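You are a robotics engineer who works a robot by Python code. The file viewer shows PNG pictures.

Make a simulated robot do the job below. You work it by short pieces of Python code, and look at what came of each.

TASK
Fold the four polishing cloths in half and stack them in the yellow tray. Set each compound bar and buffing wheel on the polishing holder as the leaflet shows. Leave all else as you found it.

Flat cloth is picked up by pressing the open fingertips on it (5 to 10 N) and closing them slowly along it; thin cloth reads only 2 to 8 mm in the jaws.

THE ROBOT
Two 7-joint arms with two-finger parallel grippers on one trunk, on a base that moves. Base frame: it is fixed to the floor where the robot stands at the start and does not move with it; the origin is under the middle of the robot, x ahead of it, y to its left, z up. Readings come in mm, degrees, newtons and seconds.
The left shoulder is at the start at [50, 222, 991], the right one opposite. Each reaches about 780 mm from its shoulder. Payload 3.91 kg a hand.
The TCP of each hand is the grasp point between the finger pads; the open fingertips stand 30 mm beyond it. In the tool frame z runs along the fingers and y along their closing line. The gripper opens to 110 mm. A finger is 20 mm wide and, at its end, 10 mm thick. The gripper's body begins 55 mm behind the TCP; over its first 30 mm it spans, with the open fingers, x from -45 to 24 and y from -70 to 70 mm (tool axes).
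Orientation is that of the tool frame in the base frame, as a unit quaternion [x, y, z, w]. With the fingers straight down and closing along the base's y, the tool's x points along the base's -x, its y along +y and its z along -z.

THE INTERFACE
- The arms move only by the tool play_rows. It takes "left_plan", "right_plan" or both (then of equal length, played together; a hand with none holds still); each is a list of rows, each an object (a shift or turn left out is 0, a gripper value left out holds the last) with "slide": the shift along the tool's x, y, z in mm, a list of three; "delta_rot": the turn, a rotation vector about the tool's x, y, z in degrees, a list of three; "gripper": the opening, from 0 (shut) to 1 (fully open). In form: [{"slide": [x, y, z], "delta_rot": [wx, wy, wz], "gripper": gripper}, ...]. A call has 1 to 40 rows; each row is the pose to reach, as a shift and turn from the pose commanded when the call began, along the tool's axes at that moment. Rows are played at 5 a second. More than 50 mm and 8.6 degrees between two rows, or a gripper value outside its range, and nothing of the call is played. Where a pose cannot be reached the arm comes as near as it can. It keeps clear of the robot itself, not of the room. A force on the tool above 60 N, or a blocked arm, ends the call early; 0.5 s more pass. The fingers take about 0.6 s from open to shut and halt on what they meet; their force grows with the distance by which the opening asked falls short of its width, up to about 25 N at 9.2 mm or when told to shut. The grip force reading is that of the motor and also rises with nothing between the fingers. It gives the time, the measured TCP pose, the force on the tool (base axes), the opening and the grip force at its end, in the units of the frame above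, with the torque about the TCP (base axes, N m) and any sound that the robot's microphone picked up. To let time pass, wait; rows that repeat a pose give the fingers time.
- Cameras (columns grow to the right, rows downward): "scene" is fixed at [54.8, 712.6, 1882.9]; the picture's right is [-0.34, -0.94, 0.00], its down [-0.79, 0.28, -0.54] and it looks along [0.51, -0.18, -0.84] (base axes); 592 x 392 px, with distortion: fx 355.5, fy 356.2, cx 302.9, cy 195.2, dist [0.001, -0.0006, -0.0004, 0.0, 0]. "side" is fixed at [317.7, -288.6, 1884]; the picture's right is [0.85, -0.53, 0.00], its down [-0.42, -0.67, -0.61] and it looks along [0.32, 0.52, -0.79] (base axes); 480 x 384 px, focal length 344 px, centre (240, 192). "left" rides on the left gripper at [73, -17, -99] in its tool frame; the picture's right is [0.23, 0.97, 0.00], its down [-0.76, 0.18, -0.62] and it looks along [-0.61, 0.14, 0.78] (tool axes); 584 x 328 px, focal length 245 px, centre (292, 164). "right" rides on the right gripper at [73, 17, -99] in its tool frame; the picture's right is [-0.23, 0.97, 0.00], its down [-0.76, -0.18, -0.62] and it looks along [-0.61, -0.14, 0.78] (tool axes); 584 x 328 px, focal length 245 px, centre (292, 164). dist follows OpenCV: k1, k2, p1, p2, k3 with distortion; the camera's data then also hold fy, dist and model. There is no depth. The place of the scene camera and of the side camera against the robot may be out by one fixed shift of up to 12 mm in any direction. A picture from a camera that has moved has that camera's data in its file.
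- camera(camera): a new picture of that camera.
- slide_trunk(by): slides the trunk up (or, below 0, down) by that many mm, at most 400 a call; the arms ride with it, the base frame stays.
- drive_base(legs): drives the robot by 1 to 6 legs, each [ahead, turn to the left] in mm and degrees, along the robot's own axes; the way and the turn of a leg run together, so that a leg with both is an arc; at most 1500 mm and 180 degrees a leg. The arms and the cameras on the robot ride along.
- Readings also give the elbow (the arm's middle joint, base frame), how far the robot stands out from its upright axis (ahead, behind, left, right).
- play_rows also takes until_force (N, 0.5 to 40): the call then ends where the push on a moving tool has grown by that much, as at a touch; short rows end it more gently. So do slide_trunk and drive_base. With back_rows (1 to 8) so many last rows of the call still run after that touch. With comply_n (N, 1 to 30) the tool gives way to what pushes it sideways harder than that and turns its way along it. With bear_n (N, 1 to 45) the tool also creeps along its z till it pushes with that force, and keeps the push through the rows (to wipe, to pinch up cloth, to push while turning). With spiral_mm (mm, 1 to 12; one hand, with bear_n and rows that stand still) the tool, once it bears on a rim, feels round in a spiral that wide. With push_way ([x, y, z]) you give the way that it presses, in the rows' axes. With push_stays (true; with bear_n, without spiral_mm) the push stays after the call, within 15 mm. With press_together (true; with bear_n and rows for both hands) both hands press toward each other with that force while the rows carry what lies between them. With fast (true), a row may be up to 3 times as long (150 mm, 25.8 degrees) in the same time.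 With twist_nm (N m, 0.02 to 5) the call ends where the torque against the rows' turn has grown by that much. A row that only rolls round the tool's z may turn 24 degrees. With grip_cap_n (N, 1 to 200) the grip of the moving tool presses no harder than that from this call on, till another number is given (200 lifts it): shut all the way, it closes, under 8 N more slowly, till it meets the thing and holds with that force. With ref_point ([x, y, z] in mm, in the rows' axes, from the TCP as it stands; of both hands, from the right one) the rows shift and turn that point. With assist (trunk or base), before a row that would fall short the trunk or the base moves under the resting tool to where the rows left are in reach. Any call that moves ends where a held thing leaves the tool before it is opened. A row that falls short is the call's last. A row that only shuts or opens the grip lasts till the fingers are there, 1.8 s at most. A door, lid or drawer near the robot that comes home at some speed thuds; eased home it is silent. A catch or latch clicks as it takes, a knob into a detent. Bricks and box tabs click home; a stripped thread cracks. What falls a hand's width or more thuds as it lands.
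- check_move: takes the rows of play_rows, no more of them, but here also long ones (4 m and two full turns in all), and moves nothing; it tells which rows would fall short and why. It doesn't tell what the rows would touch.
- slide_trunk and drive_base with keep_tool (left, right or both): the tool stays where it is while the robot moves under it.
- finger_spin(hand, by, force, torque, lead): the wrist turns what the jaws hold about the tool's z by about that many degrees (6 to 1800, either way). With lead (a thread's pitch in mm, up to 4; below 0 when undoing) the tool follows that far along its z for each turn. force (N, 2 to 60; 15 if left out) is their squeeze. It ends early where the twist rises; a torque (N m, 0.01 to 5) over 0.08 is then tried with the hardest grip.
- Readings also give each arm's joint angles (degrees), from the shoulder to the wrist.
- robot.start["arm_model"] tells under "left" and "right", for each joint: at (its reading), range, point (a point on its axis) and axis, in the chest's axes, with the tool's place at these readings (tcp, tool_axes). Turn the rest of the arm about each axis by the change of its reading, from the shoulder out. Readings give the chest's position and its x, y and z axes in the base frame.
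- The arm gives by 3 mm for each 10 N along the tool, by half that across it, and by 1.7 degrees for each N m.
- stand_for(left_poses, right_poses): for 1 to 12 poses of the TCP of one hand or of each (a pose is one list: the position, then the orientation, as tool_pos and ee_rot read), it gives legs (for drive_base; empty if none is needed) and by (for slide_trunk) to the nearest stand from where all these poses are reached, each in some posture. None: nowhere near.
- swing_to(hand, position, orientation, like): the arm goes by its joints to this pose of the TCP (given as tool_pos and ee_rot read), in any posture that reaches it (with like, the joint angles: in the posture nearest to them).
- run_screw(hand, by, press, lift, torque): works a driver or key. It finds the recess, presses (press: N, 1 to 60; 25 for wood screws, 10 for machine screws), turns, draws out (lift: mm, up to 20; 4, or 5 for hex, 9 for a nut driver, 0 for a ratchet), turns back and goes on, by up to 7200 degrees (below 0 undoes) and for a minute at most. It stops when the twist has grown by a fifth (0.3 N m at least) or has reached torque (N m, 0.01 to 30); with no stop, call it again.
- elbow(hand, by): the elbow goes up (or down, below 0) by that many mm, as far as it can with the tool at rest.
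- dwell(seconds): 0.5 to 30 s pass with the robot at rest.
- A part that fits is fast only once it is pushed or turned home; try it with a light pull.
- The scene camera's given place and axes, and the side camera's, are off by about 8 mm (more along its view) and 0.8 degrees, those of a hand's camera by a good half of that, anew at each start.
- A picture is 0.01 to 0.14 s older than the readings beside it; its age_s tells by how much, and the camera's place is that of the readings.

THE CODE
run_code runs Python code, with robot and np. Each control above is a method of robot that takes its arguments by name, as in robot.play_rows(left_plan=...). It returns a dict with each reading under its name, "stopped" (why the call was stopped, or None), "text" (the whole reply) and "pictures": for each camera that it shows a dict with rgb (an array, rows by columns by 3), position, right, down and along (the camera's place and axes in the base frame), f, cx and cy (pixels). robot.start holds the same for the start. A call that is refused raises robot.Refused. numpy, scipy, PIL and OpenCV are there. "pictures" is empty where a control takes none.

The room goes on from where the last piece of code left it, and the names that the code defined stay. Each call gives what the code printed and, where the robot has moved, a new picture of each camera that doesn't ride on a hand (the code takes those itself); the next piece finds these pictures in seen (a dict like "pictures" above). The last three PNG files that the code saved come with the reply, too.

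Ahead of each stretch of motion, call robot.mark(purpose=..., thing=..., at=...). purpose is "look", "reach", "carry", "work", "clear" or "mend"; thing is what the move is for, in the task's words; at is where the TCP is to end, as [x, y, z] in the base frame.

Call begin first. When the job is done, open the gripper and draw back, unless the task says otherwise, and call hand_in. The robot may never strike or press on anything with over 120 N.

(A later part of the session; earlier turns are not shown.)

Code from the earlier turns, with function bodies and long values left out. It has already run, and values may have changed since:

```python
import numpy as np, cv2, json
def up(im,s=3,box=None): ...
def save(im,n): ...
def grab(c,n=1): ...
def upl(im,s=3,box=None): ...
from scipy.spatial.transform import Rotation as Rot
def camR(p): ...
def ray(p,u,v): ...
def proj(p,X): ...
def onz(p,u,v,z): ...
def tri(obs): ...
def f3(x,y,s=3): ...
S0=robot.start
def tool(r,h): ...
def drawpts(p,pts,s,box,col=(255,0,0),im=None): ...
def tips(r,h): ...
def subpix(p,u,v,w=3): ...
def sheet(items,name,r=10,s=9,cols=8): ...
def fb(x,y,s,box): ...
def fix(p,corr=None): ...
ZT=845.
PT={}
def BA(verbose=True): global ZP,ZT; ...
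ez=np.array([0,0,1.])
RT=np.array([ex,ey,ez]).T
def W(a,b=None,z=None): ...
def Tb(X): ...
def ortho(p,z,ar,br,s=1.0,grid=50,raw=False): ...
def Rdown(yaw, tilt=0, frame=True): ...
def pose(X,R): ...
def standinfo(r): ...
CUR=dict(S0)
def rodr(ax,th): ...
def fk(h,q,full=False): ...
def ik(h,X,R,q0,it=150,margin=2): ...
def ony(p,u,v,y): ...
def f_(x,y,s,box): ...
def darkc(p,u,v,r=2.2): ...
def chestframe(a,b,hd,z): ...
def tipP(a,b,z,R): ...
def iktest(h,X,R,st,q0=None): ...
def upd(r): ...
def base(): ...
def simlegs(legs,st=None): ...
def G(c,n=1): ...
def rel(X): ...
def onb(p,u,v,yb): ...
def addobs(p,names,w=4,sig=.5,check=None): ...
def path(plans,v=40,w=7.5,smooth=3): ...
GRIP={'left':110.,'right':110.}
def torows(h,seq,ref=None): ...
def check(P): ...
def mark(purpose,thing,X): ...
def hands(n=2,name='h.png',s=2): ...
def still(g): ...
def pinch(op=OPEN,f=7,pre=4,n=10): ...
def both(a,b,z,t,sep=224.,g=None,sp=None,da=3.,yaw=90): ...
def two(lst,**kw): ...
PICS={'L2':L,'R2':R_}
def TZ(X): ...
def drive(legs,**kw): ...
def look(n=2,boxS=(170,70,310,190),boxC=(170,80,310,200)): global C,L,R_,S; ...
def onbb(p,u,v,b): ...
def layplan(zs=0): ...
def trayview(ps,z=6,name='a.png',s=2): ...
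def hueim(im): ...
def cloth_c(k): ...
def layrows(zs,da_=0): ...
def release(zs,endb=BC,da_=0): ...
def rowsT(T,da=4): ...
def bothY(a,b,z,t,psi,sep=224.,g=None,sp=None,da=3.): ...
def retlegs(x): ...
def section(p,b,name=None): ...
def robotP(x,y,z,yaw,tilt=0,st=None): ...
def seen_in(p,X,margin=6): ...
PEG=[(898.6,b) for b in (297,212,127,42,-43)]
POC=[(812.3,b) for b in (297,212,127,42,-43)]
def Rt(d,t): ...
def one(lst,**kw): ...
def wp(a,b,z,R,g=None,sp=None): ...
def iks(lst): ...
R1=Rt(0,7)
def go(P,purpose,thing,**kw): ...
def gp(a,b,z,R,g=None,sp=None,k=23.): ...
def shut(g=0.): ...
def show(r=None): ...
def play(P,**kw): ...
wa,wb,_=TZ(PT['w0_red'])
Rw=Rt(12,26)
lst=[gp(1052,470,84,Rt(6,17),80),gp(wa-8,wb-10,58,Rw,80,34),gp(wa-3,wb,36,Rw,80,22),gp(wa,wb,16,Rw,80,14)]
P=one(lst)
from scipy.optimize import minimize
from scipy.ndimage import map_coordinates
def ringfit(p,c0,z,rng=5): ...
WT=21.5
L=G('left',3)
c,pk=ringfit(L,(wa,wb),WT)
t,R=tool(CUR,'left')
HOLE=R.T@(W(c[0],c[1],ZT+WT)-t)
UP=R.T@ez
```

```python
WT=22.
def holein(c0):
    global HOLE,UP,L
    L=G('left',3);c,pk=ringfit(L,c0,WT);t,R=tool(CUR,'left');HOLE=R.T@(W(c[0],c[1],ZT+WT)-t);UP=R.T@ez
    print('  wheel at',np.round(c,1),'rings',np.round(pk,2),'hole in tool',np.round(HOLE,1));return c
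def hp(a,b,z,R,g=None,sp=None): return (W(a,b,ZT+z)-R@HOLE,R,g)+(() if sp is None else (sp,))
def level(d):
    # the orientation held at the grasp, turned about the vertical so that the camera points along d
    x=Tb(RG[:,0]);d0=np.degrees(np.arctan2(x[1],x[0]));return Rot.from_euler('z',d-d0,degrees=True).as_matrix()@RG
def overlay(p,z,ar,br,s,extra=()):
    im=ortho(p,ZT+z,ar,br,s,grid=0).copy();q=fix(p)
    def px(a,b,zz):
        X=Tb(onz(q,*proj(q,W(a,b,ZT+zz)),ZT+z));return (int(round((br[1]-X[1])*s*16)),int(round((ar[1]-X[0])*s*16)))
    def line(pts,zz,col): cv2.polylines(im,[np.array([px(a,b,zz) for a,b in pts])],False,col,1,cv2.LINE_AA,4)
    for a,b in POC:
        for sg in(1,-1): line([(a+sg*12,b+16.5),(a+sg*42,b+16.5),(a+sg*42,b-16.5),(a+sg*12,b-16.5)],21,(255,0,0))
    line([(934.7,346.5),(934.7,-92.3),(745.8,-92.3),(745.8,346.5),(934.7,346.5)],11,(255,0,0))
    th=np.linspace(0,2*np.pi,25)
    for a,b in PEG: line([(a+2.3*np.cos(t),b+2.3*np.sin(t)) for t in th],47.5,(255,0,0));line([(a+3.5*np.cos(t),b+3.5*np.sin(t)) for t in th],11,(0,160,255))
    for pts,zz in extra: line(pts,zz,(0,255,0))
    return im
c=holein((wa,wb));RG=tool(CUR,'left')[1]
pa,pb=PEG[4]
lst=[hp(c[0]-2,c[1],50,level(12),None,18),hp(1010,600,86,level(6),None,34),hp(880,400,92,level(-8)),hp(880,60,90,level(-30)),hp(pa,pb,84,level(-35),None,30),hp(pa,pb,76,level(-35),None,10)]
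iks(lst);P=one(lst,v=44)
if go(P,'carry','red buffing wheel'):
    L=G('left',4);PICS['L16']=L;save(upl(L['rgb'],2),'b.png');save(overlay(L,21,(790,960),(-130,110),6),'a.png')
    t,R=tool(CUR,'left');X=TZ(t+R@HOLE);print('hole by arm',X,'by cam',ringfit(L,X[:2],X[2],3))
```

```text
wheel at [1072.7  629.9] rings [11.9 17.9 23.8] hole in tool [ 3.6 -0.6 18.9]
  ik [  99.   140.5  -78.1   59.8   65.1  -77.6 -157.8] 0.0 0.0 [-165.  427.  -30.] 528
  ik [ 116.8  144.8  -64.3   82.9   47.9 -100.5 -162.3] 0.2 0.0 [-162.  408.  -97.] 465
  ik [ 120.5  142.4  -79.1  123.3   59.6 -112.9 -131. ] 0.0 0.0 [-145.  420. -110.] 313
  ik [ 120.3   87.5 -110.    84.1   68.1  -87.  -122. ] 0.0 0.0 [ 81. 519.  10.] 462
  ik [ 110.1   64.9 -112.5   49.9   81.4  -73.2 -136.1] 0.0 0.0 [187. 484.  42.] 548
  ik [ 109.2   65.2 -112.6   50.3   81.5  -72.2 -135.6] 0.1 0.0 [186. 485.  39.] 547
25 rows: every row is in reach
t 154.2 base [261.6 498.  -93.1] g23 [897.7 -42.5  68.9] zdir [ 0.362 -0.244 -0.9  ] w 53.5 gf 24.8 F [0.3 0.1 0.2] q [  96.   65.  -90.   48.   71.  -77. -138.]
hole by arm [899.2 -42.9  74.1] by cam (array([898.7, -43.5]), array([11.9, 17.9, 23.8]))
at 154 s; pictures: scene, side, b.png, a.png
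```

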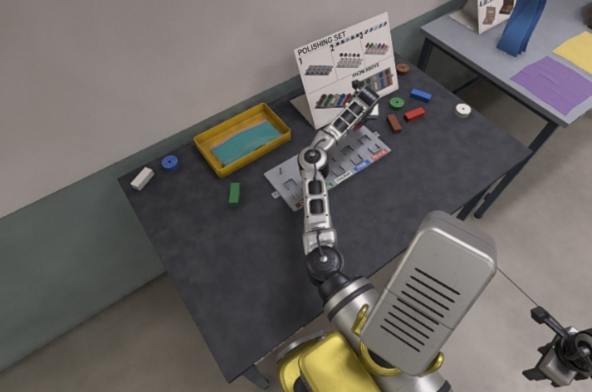

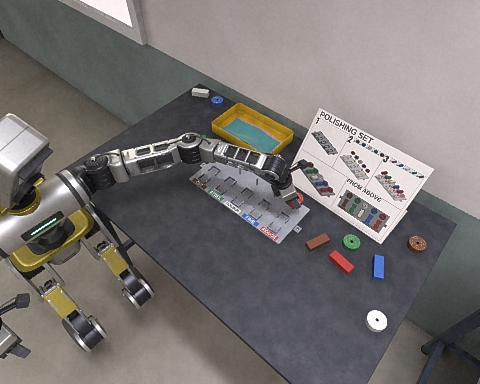

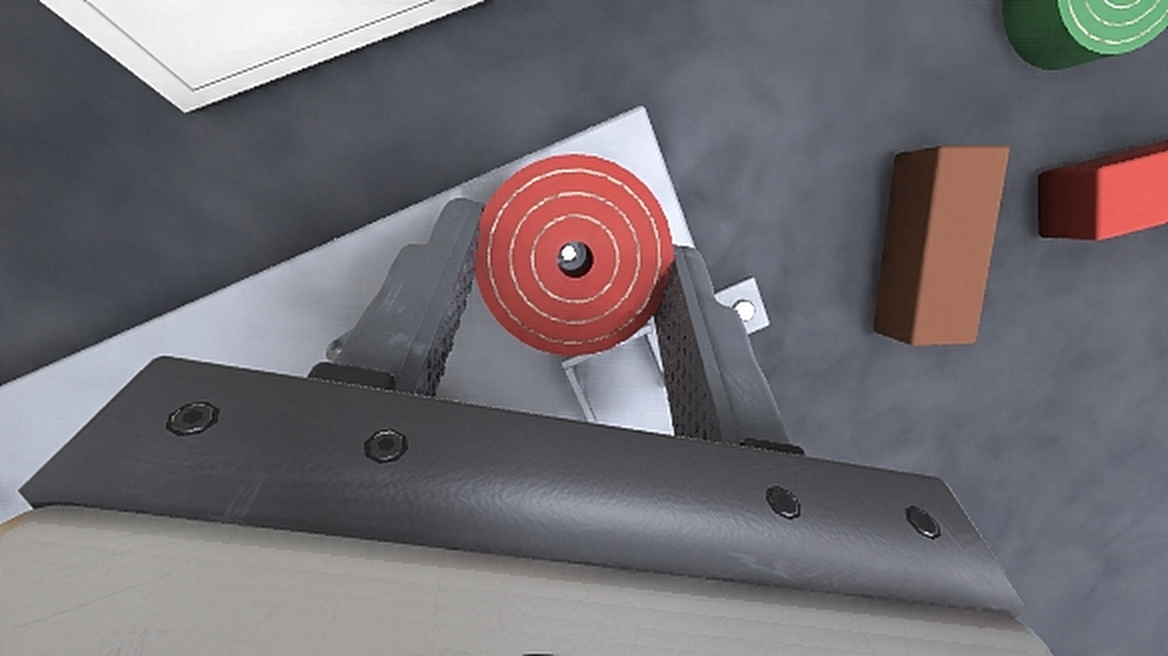

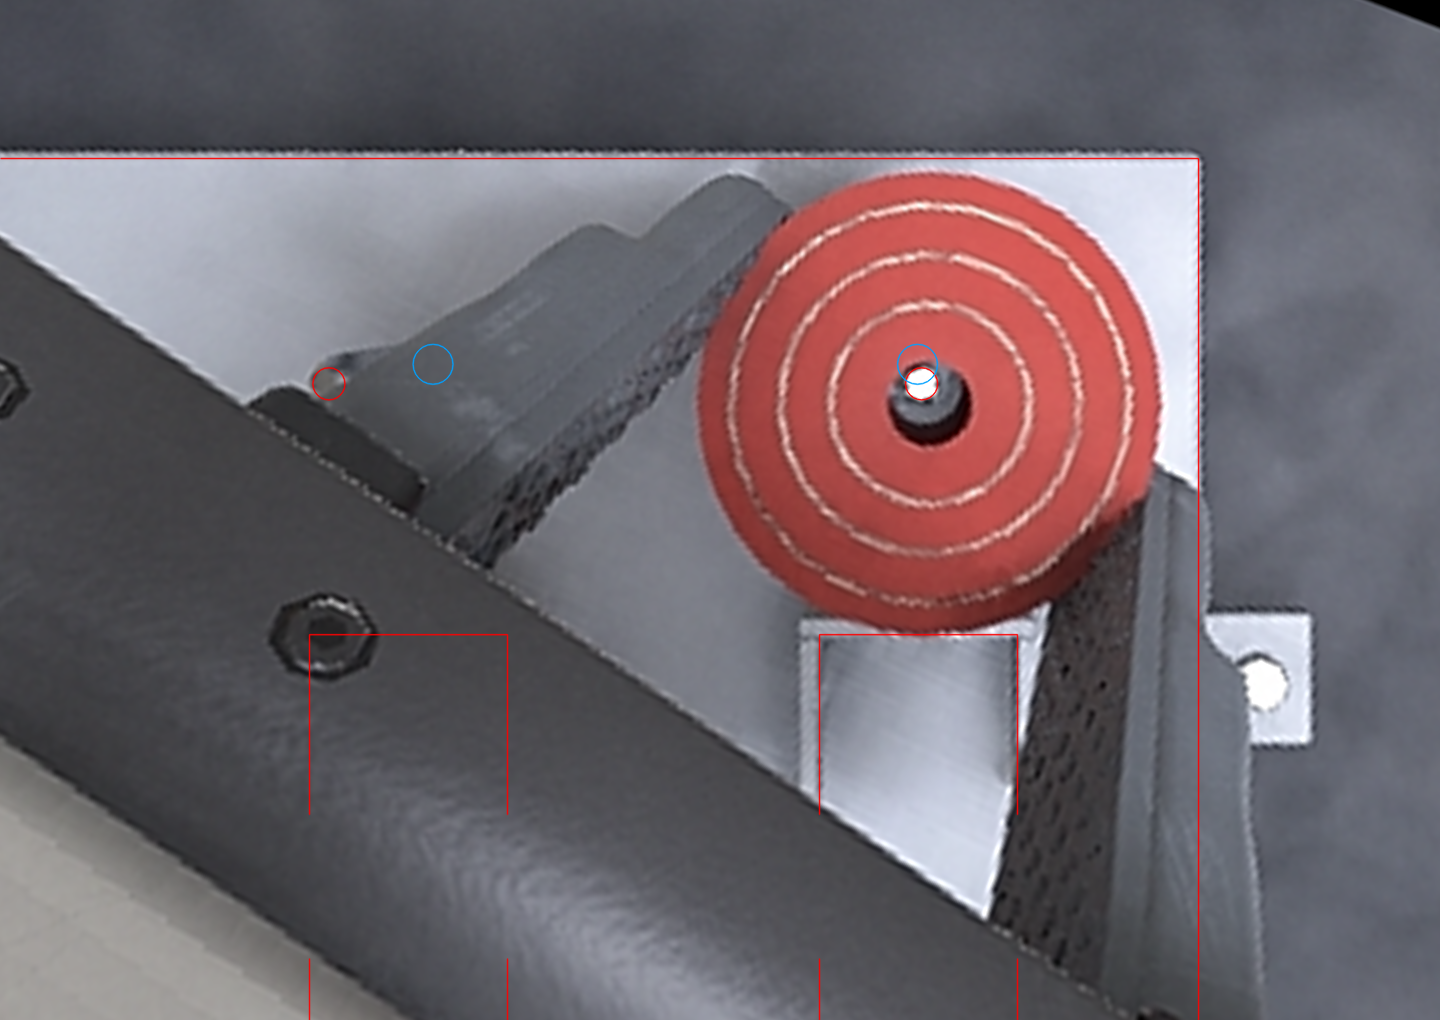

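```python
def holez():
    t,R=tool(CUR,'left');return TZ(t+R@HOLE)
def seat(i,thing,d,da=0,db=0):
    pa,pb=PEG[i];R=level(d)
    P=one([hp(pa+da,pb+db,66,R,None,5),hp(pa+da,pb+db,30,R,None,5)],smooth=0)
    mark('carry',thing,hp(pa,pb,33,R)[0]);r=play(P,until_force=6);print('  hole',holez());return r
r=seat(4,'red buffing wheel',-35,0.3,0.3)
L=G('left',2);save(upl(L['rgb'],2),'b.png')
```

```text
t 156.3 base [261.6 498.  -93.1] g23 [897.2 -42.6  29.5] zdir [ 0.362 -0.252 -0.897] w 53.5 gf 25.0 F [0.8 0.6 6.1] q [  91.   66.  -90.   50.   72.  -72. -136.]
  hole [898.7 -42.9  34.7]
at 156 s; pictures: scene, side, b.png
```

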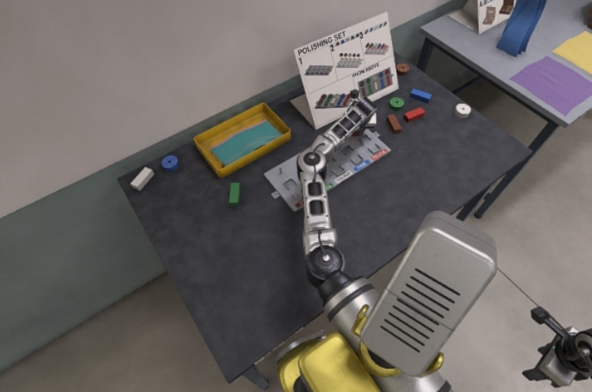

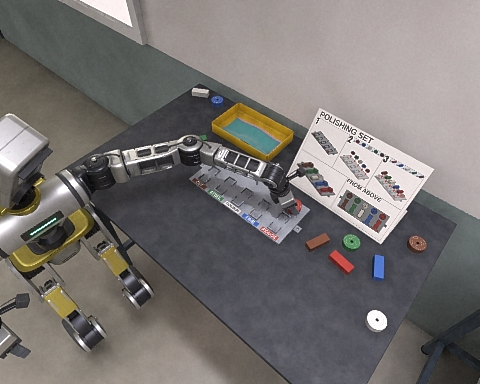

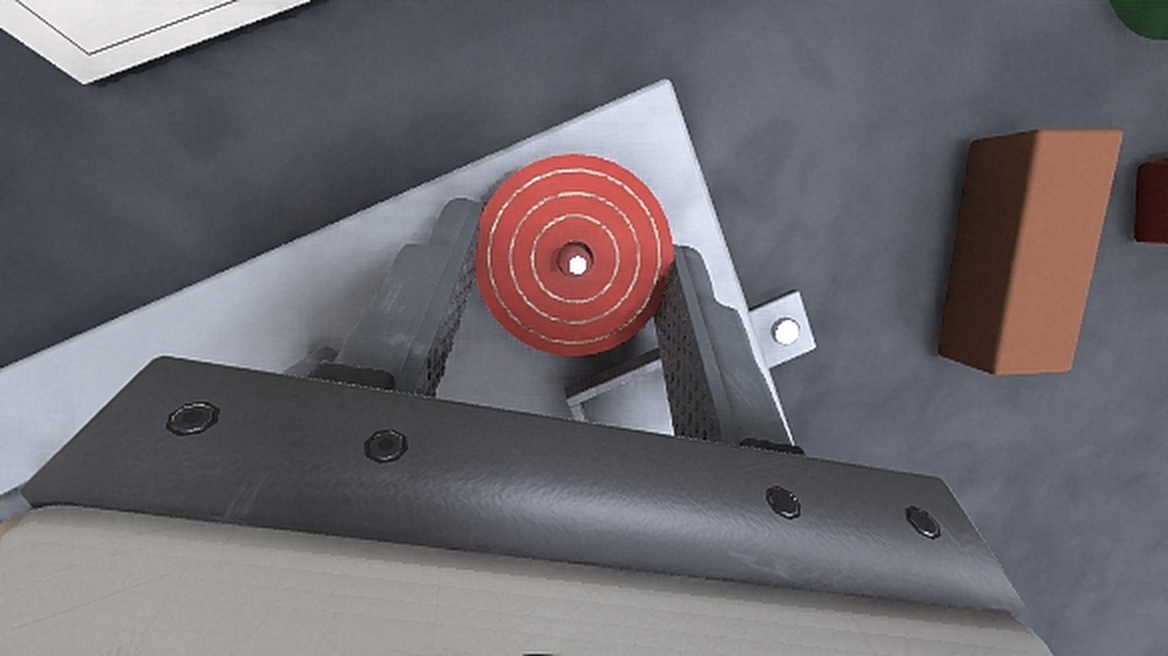

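```python
def letgo(thing,g=66.,up=45.,back=0.):
    t,R=tool(CUR,'left');x=R[:,0].copy();x[2]=0;x/=np.linalg.norm(x)
    P={'left':[(t+ez*0.5,R,g-4),(t+ez*2,R,g),(t+ez*(up*.35),R,g),(t+ez*(up*.75)-x*back*.5,R,g+2),(t+ez*up-x*back,R,g+5)]}
    mark('clear',thing,P['left'][-1][0]);return play(P)
letgo('red buffing wheel',up=50)
L=G('left',2);save(upl(L['rgb'],2),'a.png')
wa,wb,_=TZ(PT['w0_blue']);wa+=1.5;wb+=1;Rw=Rt(6,39)
lst=[gp(890,60,86,Rt(-30,28),80),gp(920,400,88,Rt(-8,33),80),gp(1060,565,80,Rt(4,38),80),gp(wa-14,wb-2,48,Rw,80,32),gp(wa-4,wb,30,Rw,80,20),gp(wa,wb,16.5,Rw,80,12)]
iks(lst+[gp(*PEG[3],70,Rt(-25,39)),gp(*PEG[3],28,Rt(-25,39))])
P=one(lst,v=44)
if go(P,'reach','blue buffing wheel'):
    L=G('left',3);PICS['L17']=L;save(upl(L['rgb'],2),'b.png');print(ringfit(L,(wa,wb),WT))
```

```text
t 159.1 base [261.6 498.  -93.1] g23 [897.9 -42.1  75.6] zdir [ 0.357 -0.25  -0.9  ] w 71.3 gf 0.0 F [ 0.8 -1.3 -1.5] q [  96.   65.  -88.   48.   70.  -78. -138.]
  ik [  98.5   88.4  -87.4   83.8   65.4  -85.9 -123. ] 0.0 0.0 [ 78. 519.   5.] 463
  ik [ 105.8  145.   -79.7  119.6   60.3  -93.7 -128.5] 0.0 0.0 [-175.  409.  -60.] 329
  ik [ 126.1  140.9  -68.3   82.9   37.1  -89.3 -164.2] 0.0 0.0 [-132.  424. -123.] 465
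  ik [ 109.3  126.3  -73.4   41.3   51.3  -63.  -170. ] 0.1 0.0 [-104.  473.  -48.] 562
  ik [  99.5  124.1  -86.3   33.3   71.1  -53.3 -170. ] 0.1 0.0 [-98. 480. -24.] 573
  ik [  92.2  122.3 -100.    30.4   90.   -46.1 -170. ] 1.0 0.3 [-92. 484.  -9.] 576
  ik [  66.1   87.   -60.9   87.9   52.2  -80.9 -110.2] 0.1 0.0 [ 84. 519.  -4.] 450
  ik [  62.    87.1  -64.4   87.9   51.4  -74.7 -105.5] 0.0 0.0 [ 83. 519.  -8.] 450
24 rows: every row is in reach
t 164.5 base [261.6 498.  -93.1] g23 [1171.9  592.9   15.3] zdir [ 0.624  0.066 -0.779] w 78.5 gf 0.0 F [ 0.1 -0.7 -0.4] q [  98.  120.  -94.   27.   81.  -49. -172.]
(array([1172.7,  593. ]), array([11.9, 17.9, 23.8]))
at 164 s; pictures: scene, side, a.png, b.png
```

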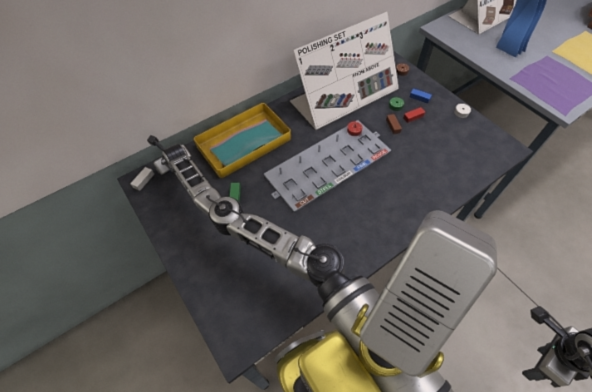

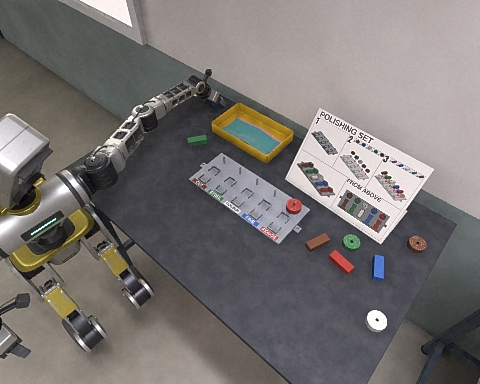

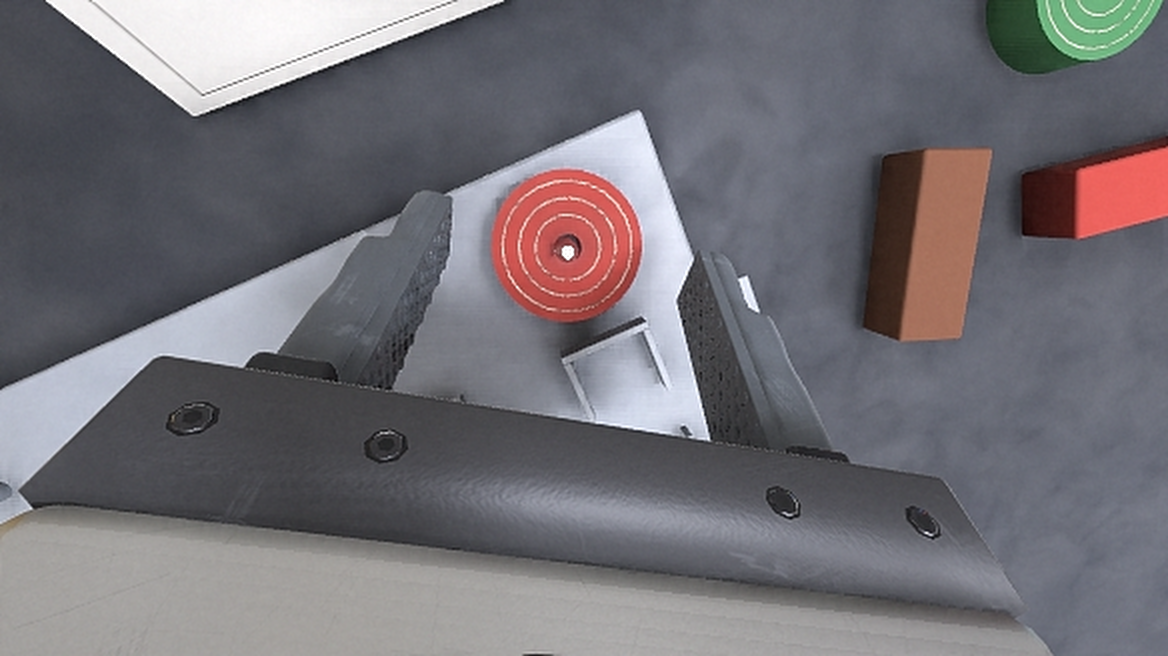

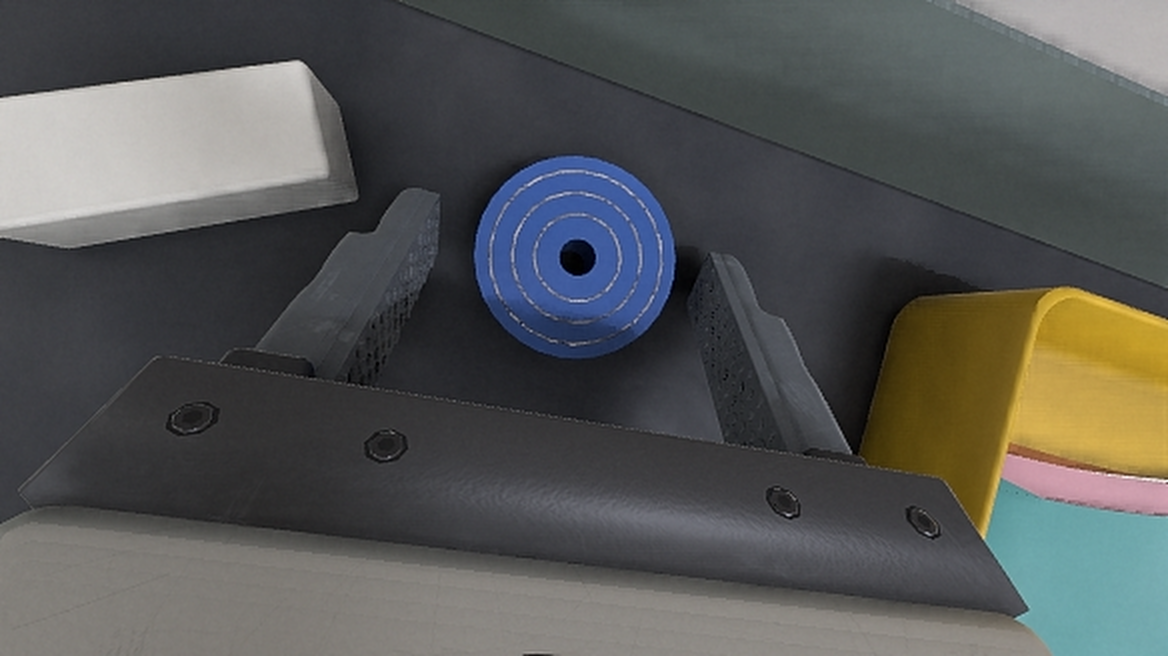

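```python
mark('reach','blue buffing wheel',tool(CUR,'left')[0])
shut()
c=holein((wa,wb));RG=tool(CUR,'left')[1]
pa,pb=PEG[3]
lst=[hp(c[0]-6,c[1]-1,50,level(4),None,18),hp(1135,560,90,level(-1),None,32),hp(990,300,92,level(-15)),hp(pa+4,pb+14,88,level(-25),None,36),hp(pa,pb,77,level(-25),None,12)]
P=one(lst,v=44)
def hovercheck(i,rr=1):
    global L
    L=G('left',3);pa,pb=PEG[i];save(overlay(L,21,(800,960),(pb-110,pb+130),5),'a.png')
    X=holez();print('  hole by arm',X,'by cam',ringfit(L,X[:2],X[2],3))
if go(P,'carry','blue buffing wheel'): hovercheck(3)
```

```text
grip 53.5 24.6 F [ 0.1 -0.1  0.1]
  wheel at [1172.7  594.1] rings [12.  17.9 23.9] hole in tool [ 4.5 -0.4 19. ]
22 rows: every row is in reach
t 170.1 base [261.6 498.  -93.1] g23 [895.6  42.6  68.9] zdir [ 0.568 -0.269 -0.778] w 53.5 gf 25.5 F [-1.6 -1.4 -0.1] q [  71.   87.  -66.   88.   52.  -80. -110.]
  hole by arm [896.6  42.5  74.8] by cam (array([896.2,  42.3]), array([11.9, 17.9, 23.8]))
at 170 s; pictures: scene, side, a.png
```

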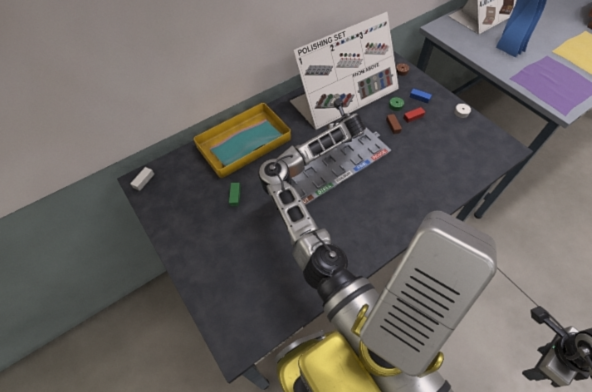

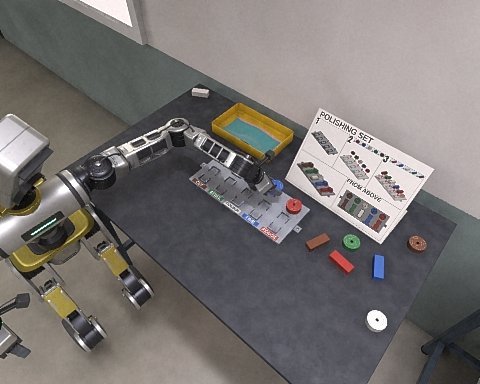

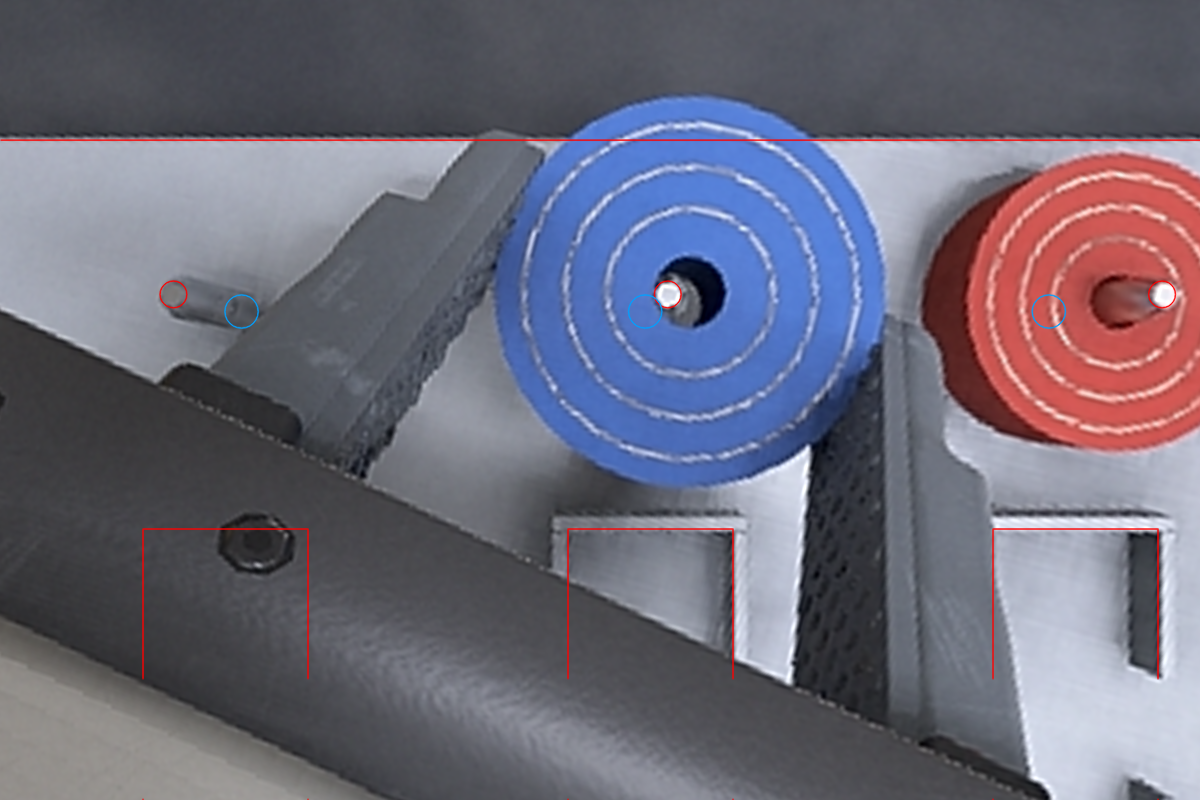

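```python
def seat(i,thing,d,da=0.3,db=0.):
    pa,pb=PEG[i];R=level(d);z0=holez()[2]
    zs=[max(z0-2,72.5),69,64.5,60,55,50,45,40,36,33,31]
    P={'left':[(*hp(pa+da,pb+db,z,R)[:2],0.) for z in zs]}
    mark('carry',thing,hp(pa,pb,34,R)[0]);r=play(P,until_force=6);print('  hole',holez());return r
r=seat(3,'blue buffing wheel',-25)
if holez()[2]<36.5:
    letgo('blue buffing wheel',up=52)
L=G('left',2);save(upl(L['rgb'],2),'b.png')
```

```text
t 172.5 base [261.6 498.  -93.1] g23 [898.5  42.3  27.9] zdir [ 0.57  -0.267 -0.777] w 53.5 gf 25.3 F [-0.6 -1.2  4.2] q [  66.   86.  -69.   87.   52.  -74. -106.]
  hole [899.5  42.3  33.8]
t 174.8 base [261.6 498.  -93.1] g23 [898.2  42.8  77.6] zdir [ 0.569 -0.264 -0.779] w 70.6 gf 0.1 F [ 0.  -0.3 -0.2] q [  71.   86.  -64.   87.   52.  -82. -112.]
at 175 s; pictures: scene, side, b.png
```

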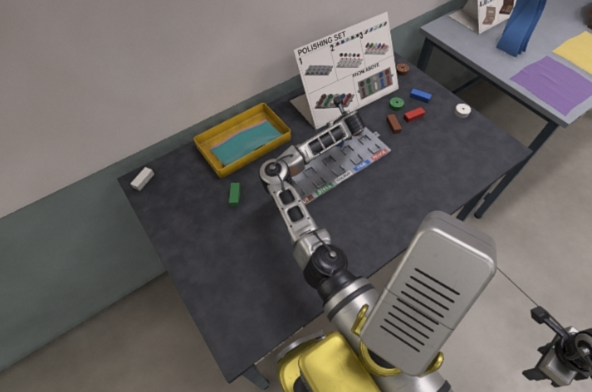

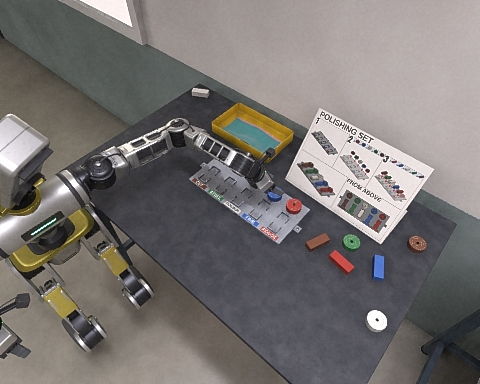

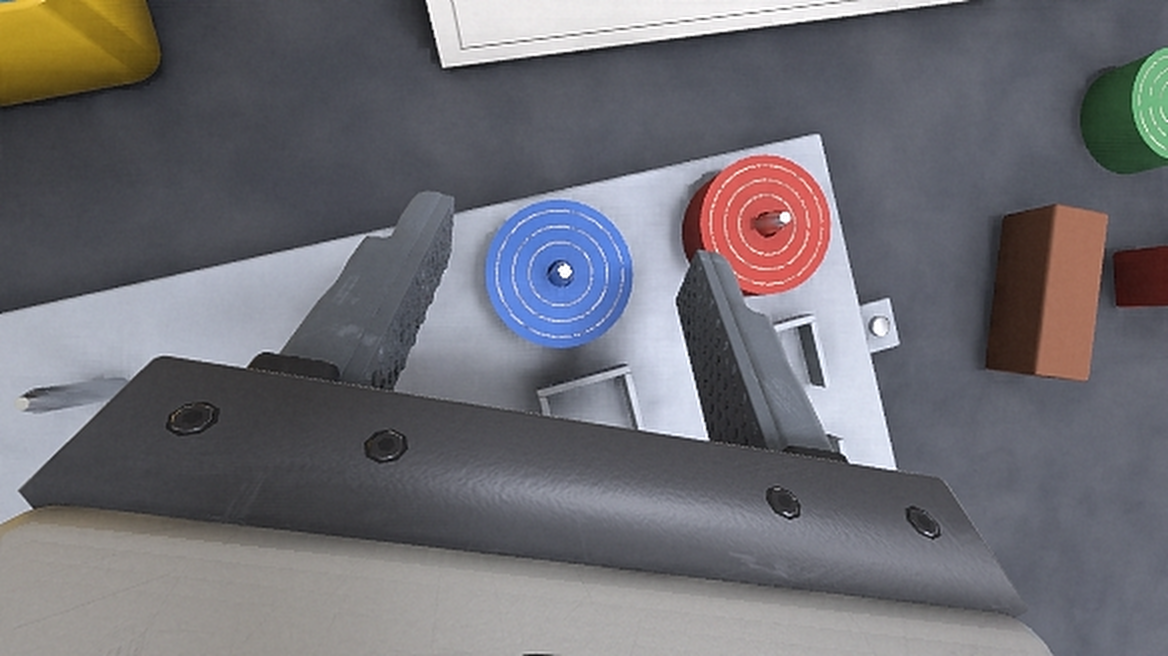

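```python
legs=[[563,5.4]];e=simlegs(legs);print(e)
wa,wb,_=TZ(PT['w0_brown']);wa+=1.0
st=(*e,CUR['chest position'][2]);q=CUR['left_joint angles']
for x in [gp(990,-455,66,Rt(0,34)),gp(wa,wb,16.5,Rt(6,32)),gp(wa-10,wb,50,Rt(6,32)),gp(930,-430,84,Rt(0,32)),gp(860,-330,86,Rt(-15,32))]:
    r=iktest('left',x[0],x[1],st,q);q=r[0];print(*r)
st=(e[0],e[1],-52,st[3])
for x in [gp(880,60,86,Rt(18,32)),gp(*PEG[0],70,Rt(18,32)),gp(*PEG[0],28,Rt(18,32)),gp(880,0,80,Rt(0,15)),gp(907,-275,16,Rt(-20,10)),gp(880,0,85,Rt(0,10)),gp(*PEG[1],70,Rt(15,10)),gp(*PEG[1],28,Rt(15,10)),gp(727,-462,16,Rt(-30,12)),gp(*PEG[2],70,Rt(0,12))]:
    r=iktest('left',x[0],x[1],st,q);q=r[0];print(*r)
```

```text
(np.float64(257.6943236640574), np.float64(-64.81037796972043), np.float64(-87.7))
[  75.    74.7  -62.2   61.5   47.8  -88.6 -109.7] 0.0 0.0 [145. 505. -16.] 524
[  76.5   64.4  -62.8   31.6   46.3  -76.7 -118.2] 0.1 0.0 [193. 483. -25.] 574
[  79.7   66.9  -62.8   38.1   45.1  -82.6 -117.2] 0.1 0.0 [183. 489. -15.] 567
[ 73.5  82.6 -61.3  81.7  53.8 -97.9 -99.9] 0.0 0.0 [106. 515.  -7.] 469
[ 71.  110.9 -65.6 117.8  67.4 -87.7 -98.8] 0.0 0.0 [-32. 507.  37.] 337
[ 71.5 112.4 -65.5 123.2  68.1 -88.  -97.6] 0.0 0.0 [-39. 504.  39.] 314
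[  77.8  137.6  -82.3  101.4   78.9  -61.8 -140.3] 0.0 0.0 [-151.  438.   46.] 402
[  79.8  136.8  -90.1  101.9   74.6  -56.2 -137.4] 0.0 0.0 [-150.  441.   36.] 400
[  70.6  101.1  -59.5  109.7   84.1  -92.2 -119.1] 0.0 0.0 [ 15. 518.  23.] 370
[  75.7   47.7  -62.3   69.4   67.1  -95.7 -131.4] 0.0 0.0 [259. 431. -43.] 504
[  67.6   98.7  -55.   104.7   87.9  -96.4 -121.7] 0.0 0.0 [ 27. 519.  22.] 389
[  68.5  122.1  -70.5   91.    95.1  -82.9 -141.8] 0.0 0.0 [-80. 484.  59.] 439
[  69.6  121.7  -78.4   92.3   94.   -75.9 -140.8] 0.0 0.0 [-80. 486.  52.] 435
[  81.3   16.1  -70.4   61.6   63.4  -95.5 -117. ] 0.0 0.0 [339. 287. -37.] 523
[  67.4  117.1  -66.2  100.    93.3  -82.1 -142.4] 0.1 0.0 [-57. 496.  53.] 407
at 175 s; pictures: none, as the robot has not moved
```

```python
print(base(), TZ(tool(CUR,'left')[0]))
```

```text
(np.float64(261.6233186739901), np.float64(497.9675583067715), np.float64(-93.1)) [885.1  48.9  95.5]
at 175 s; pictures: none, as the robot has not moved
```

```python
S=G('side',4);C=G('scene',4);L=G('left',2)
save(np.hstack([upl(S['rgb'],2),upl(C['rgb'],2)[:768]]),'a.png')
save(ortho(S,ZT+20,(650,1250),(-540,400),1.6),'b.png')
save(upl(L['rgb'],2),'c.png')
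```

```text
at 175 s; pictures: b.png, c.png
```

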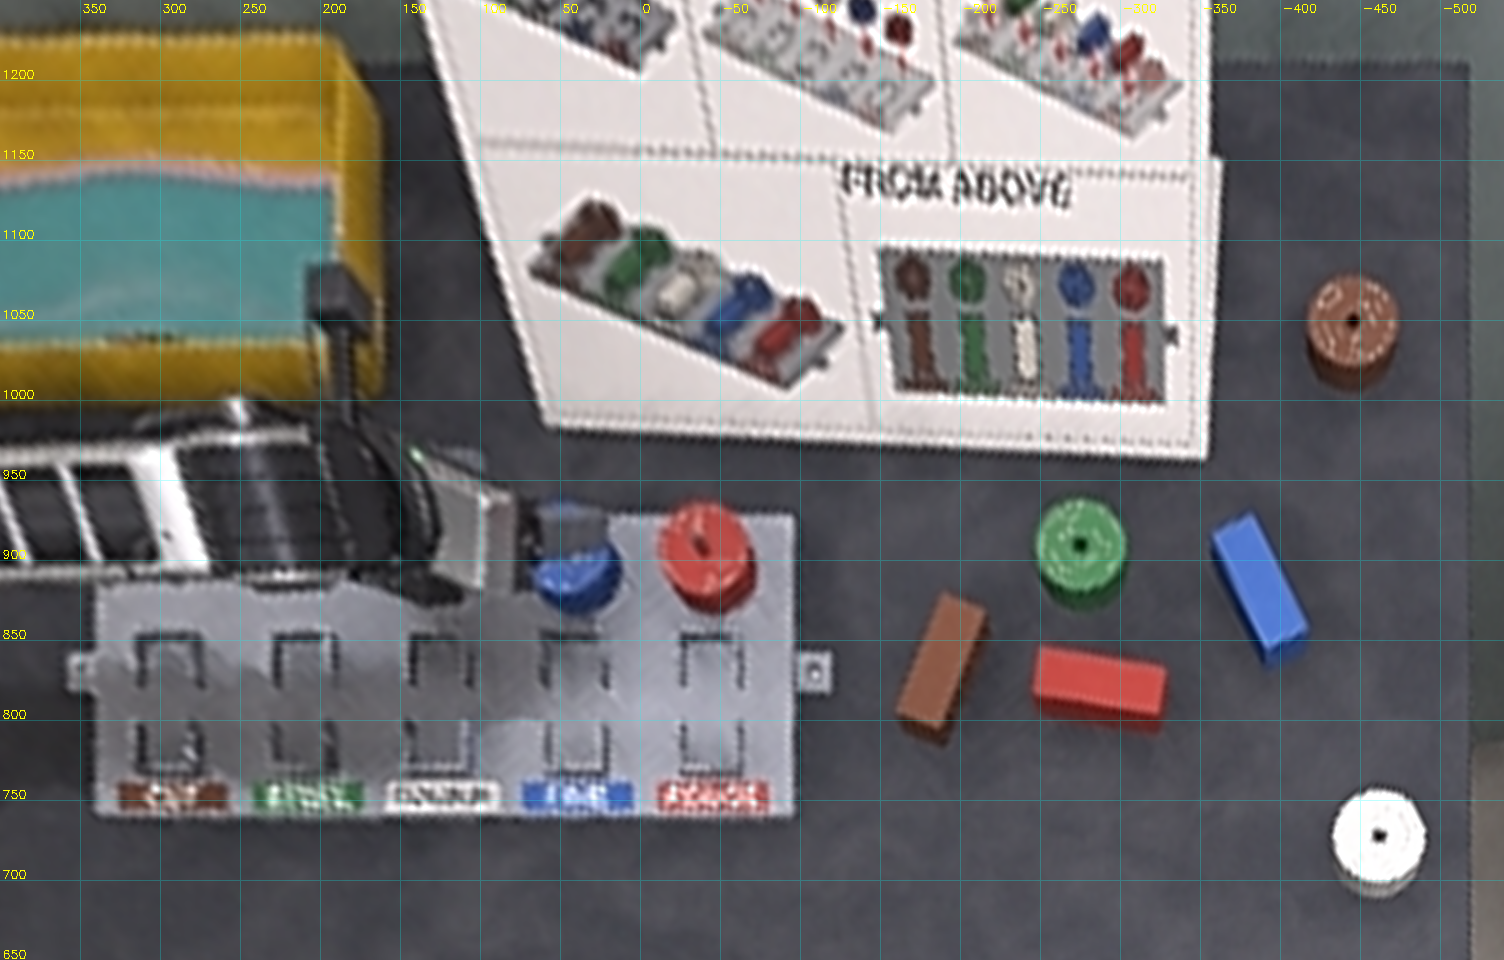

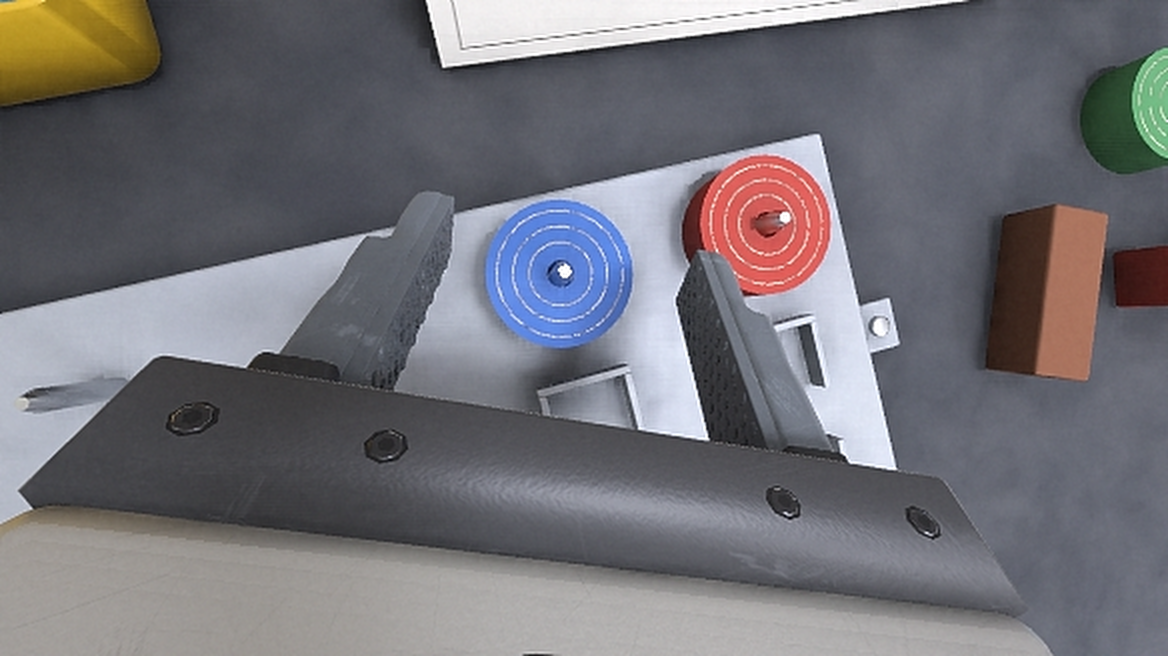

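```python
print(simlegs([[563,5.4]]))
mark('reach','brown buffing wheel',gp(940,-480,78,tool(CUR,'left')[1])[0])
r=drive([[563,5.4]])
L=G('left',3);save(upl(L['rgb'],2),'c.png')
S=G('side',3)
save(ortho(S,ZT+20,(650,1250),(-600,100),1.6),'b.png')
```

```text
(np.float64(257.6943236640574), np.float64(-64.81037796972043), np.float64(-87.7))
t 178.1 base [259.9 -64.7 -87.3] g23 [ 935.7 -456.5   77.5] zdir [ 0.591 -0.211 -0.778] w 70.6 gf 0.0 F [-0.4 -0.2  0.3] q [  71.   86.  -64.   87.   52.  -82. -112.]
  took 3.3 ['stops so far: 1']
at 178 s; pictures: scene, side, c.png, b.png
```

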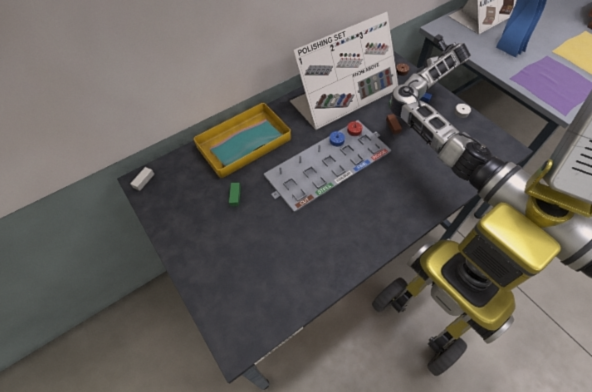

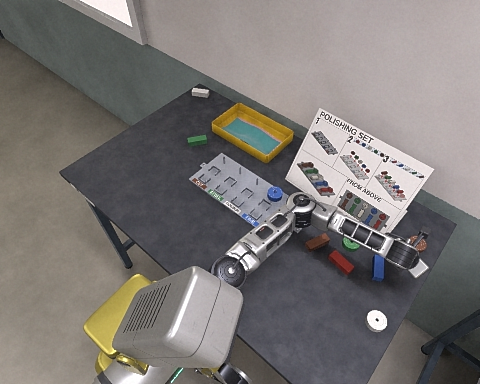

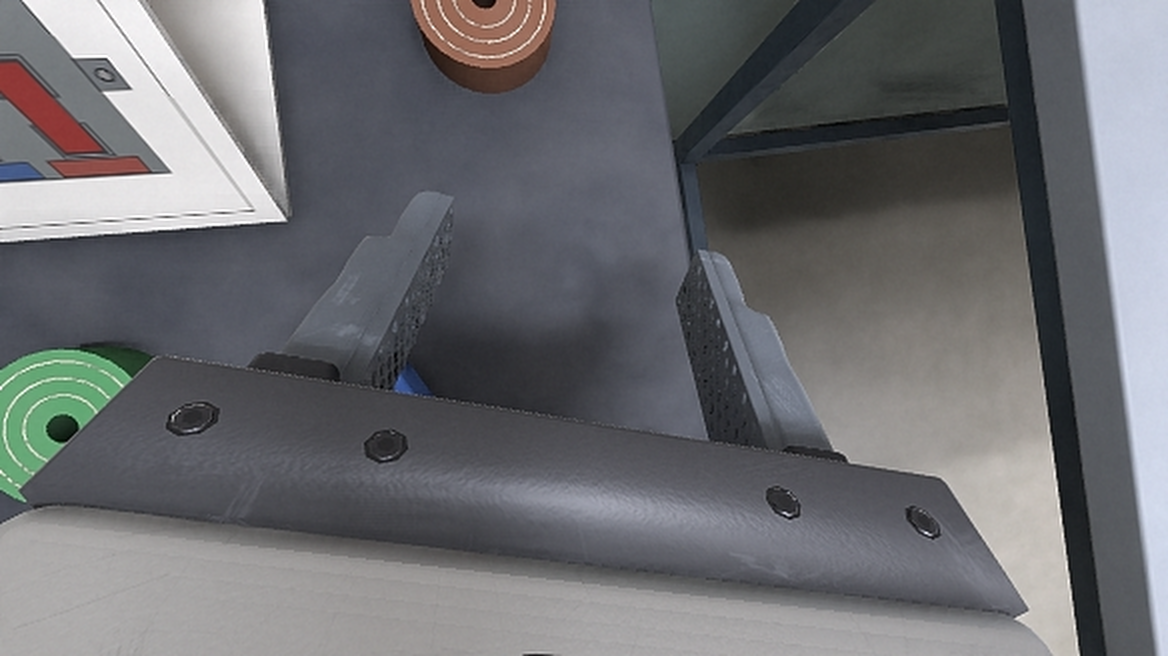

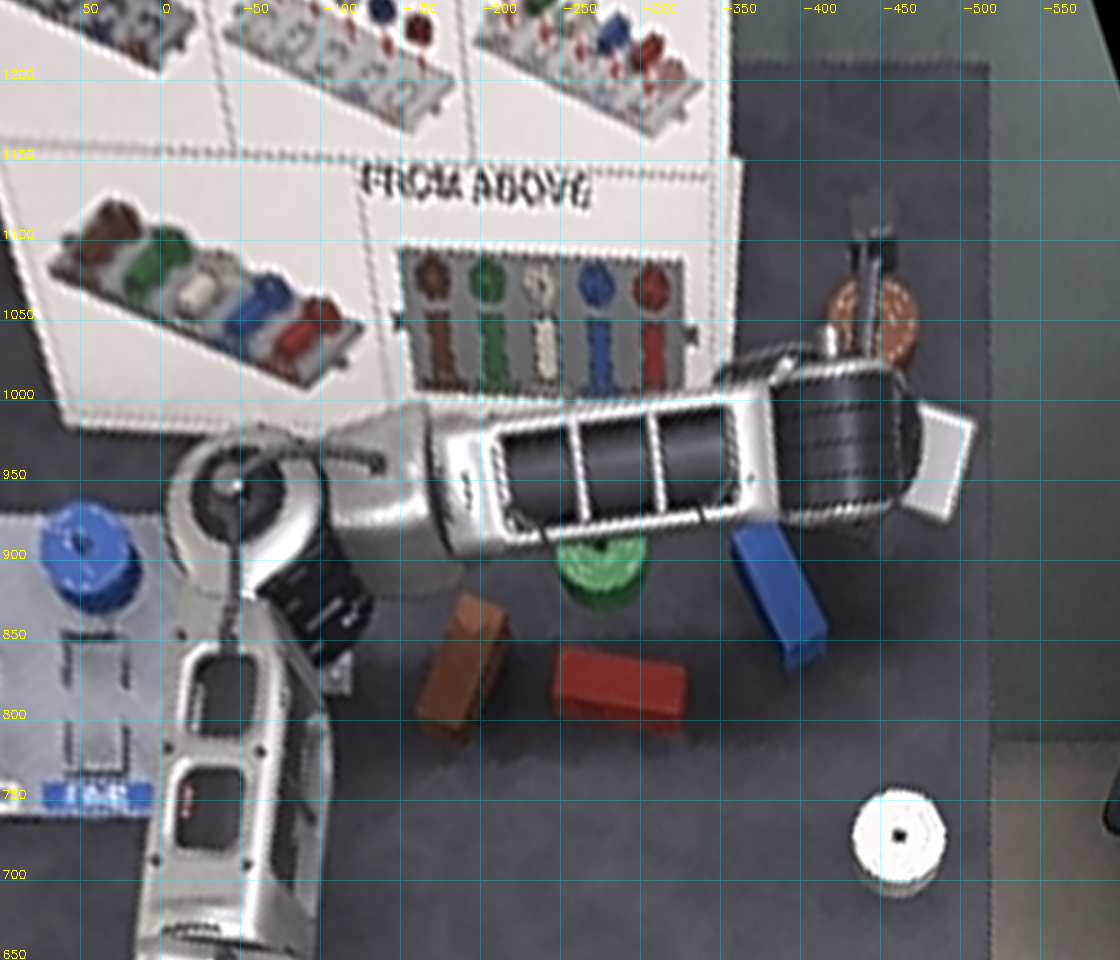

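```python
PICS['L30']=L
q=fix(L)
print('hole px',TZ(onz(q,243,0,ZT+WT)),WT)
print('leaflet corner',TZ(onz(q,144,110,ZT+1)), 'rear edge',TZ(onz(q,135,0,ZT+1)))
print('green',ringfit(L,(908.5,-275.2),WT,6))
print('brown',ringfit(L,(1047.4,-445.2),WT,6))
save(ortho(L,ZT+WT,(950,1120),(-540,-320),5,grid=10),'b.png')
lst=[gp(990,-452,66,Rt(0,34),80),gp(1030,-447,42,Rt(6,32),80,25),gp(1047.4,-445.2,16.5,Rt(6,32),80,18)]
iks(lst);P=one(lst);check(P)
```

```text
hole px [1047.6 -446.7   22. ] 22.0
leaflet corner [ 977.5 -352.8    1. ] rear edge [1067.  -360.8    1. ]
green (array([ 909.6, -275.2]), array([11.9, 17.8, 23.8]))
brown (array([1049.6, -446. ]), array([12. , 17.9, 23.9]))
  ik [  74.8   74.8  -62.2   62.7   48.   -89.  -109.1] 0.0 0.0 [144. 505. -16.] 521
  ik [  77.    67.7  -62.3   42.7   45.9  -83.6 -113.9] 0.1 0.0 [178. 491. -20.] 560
  ik [  76.    64.4  -62.5   33.3   46.2  -77.4 -117.3] 0.2 0.0 [192. 483. -26.] 573
10 rows: every row is in reach
at 178 s; pictures: scene, side, b.png
```

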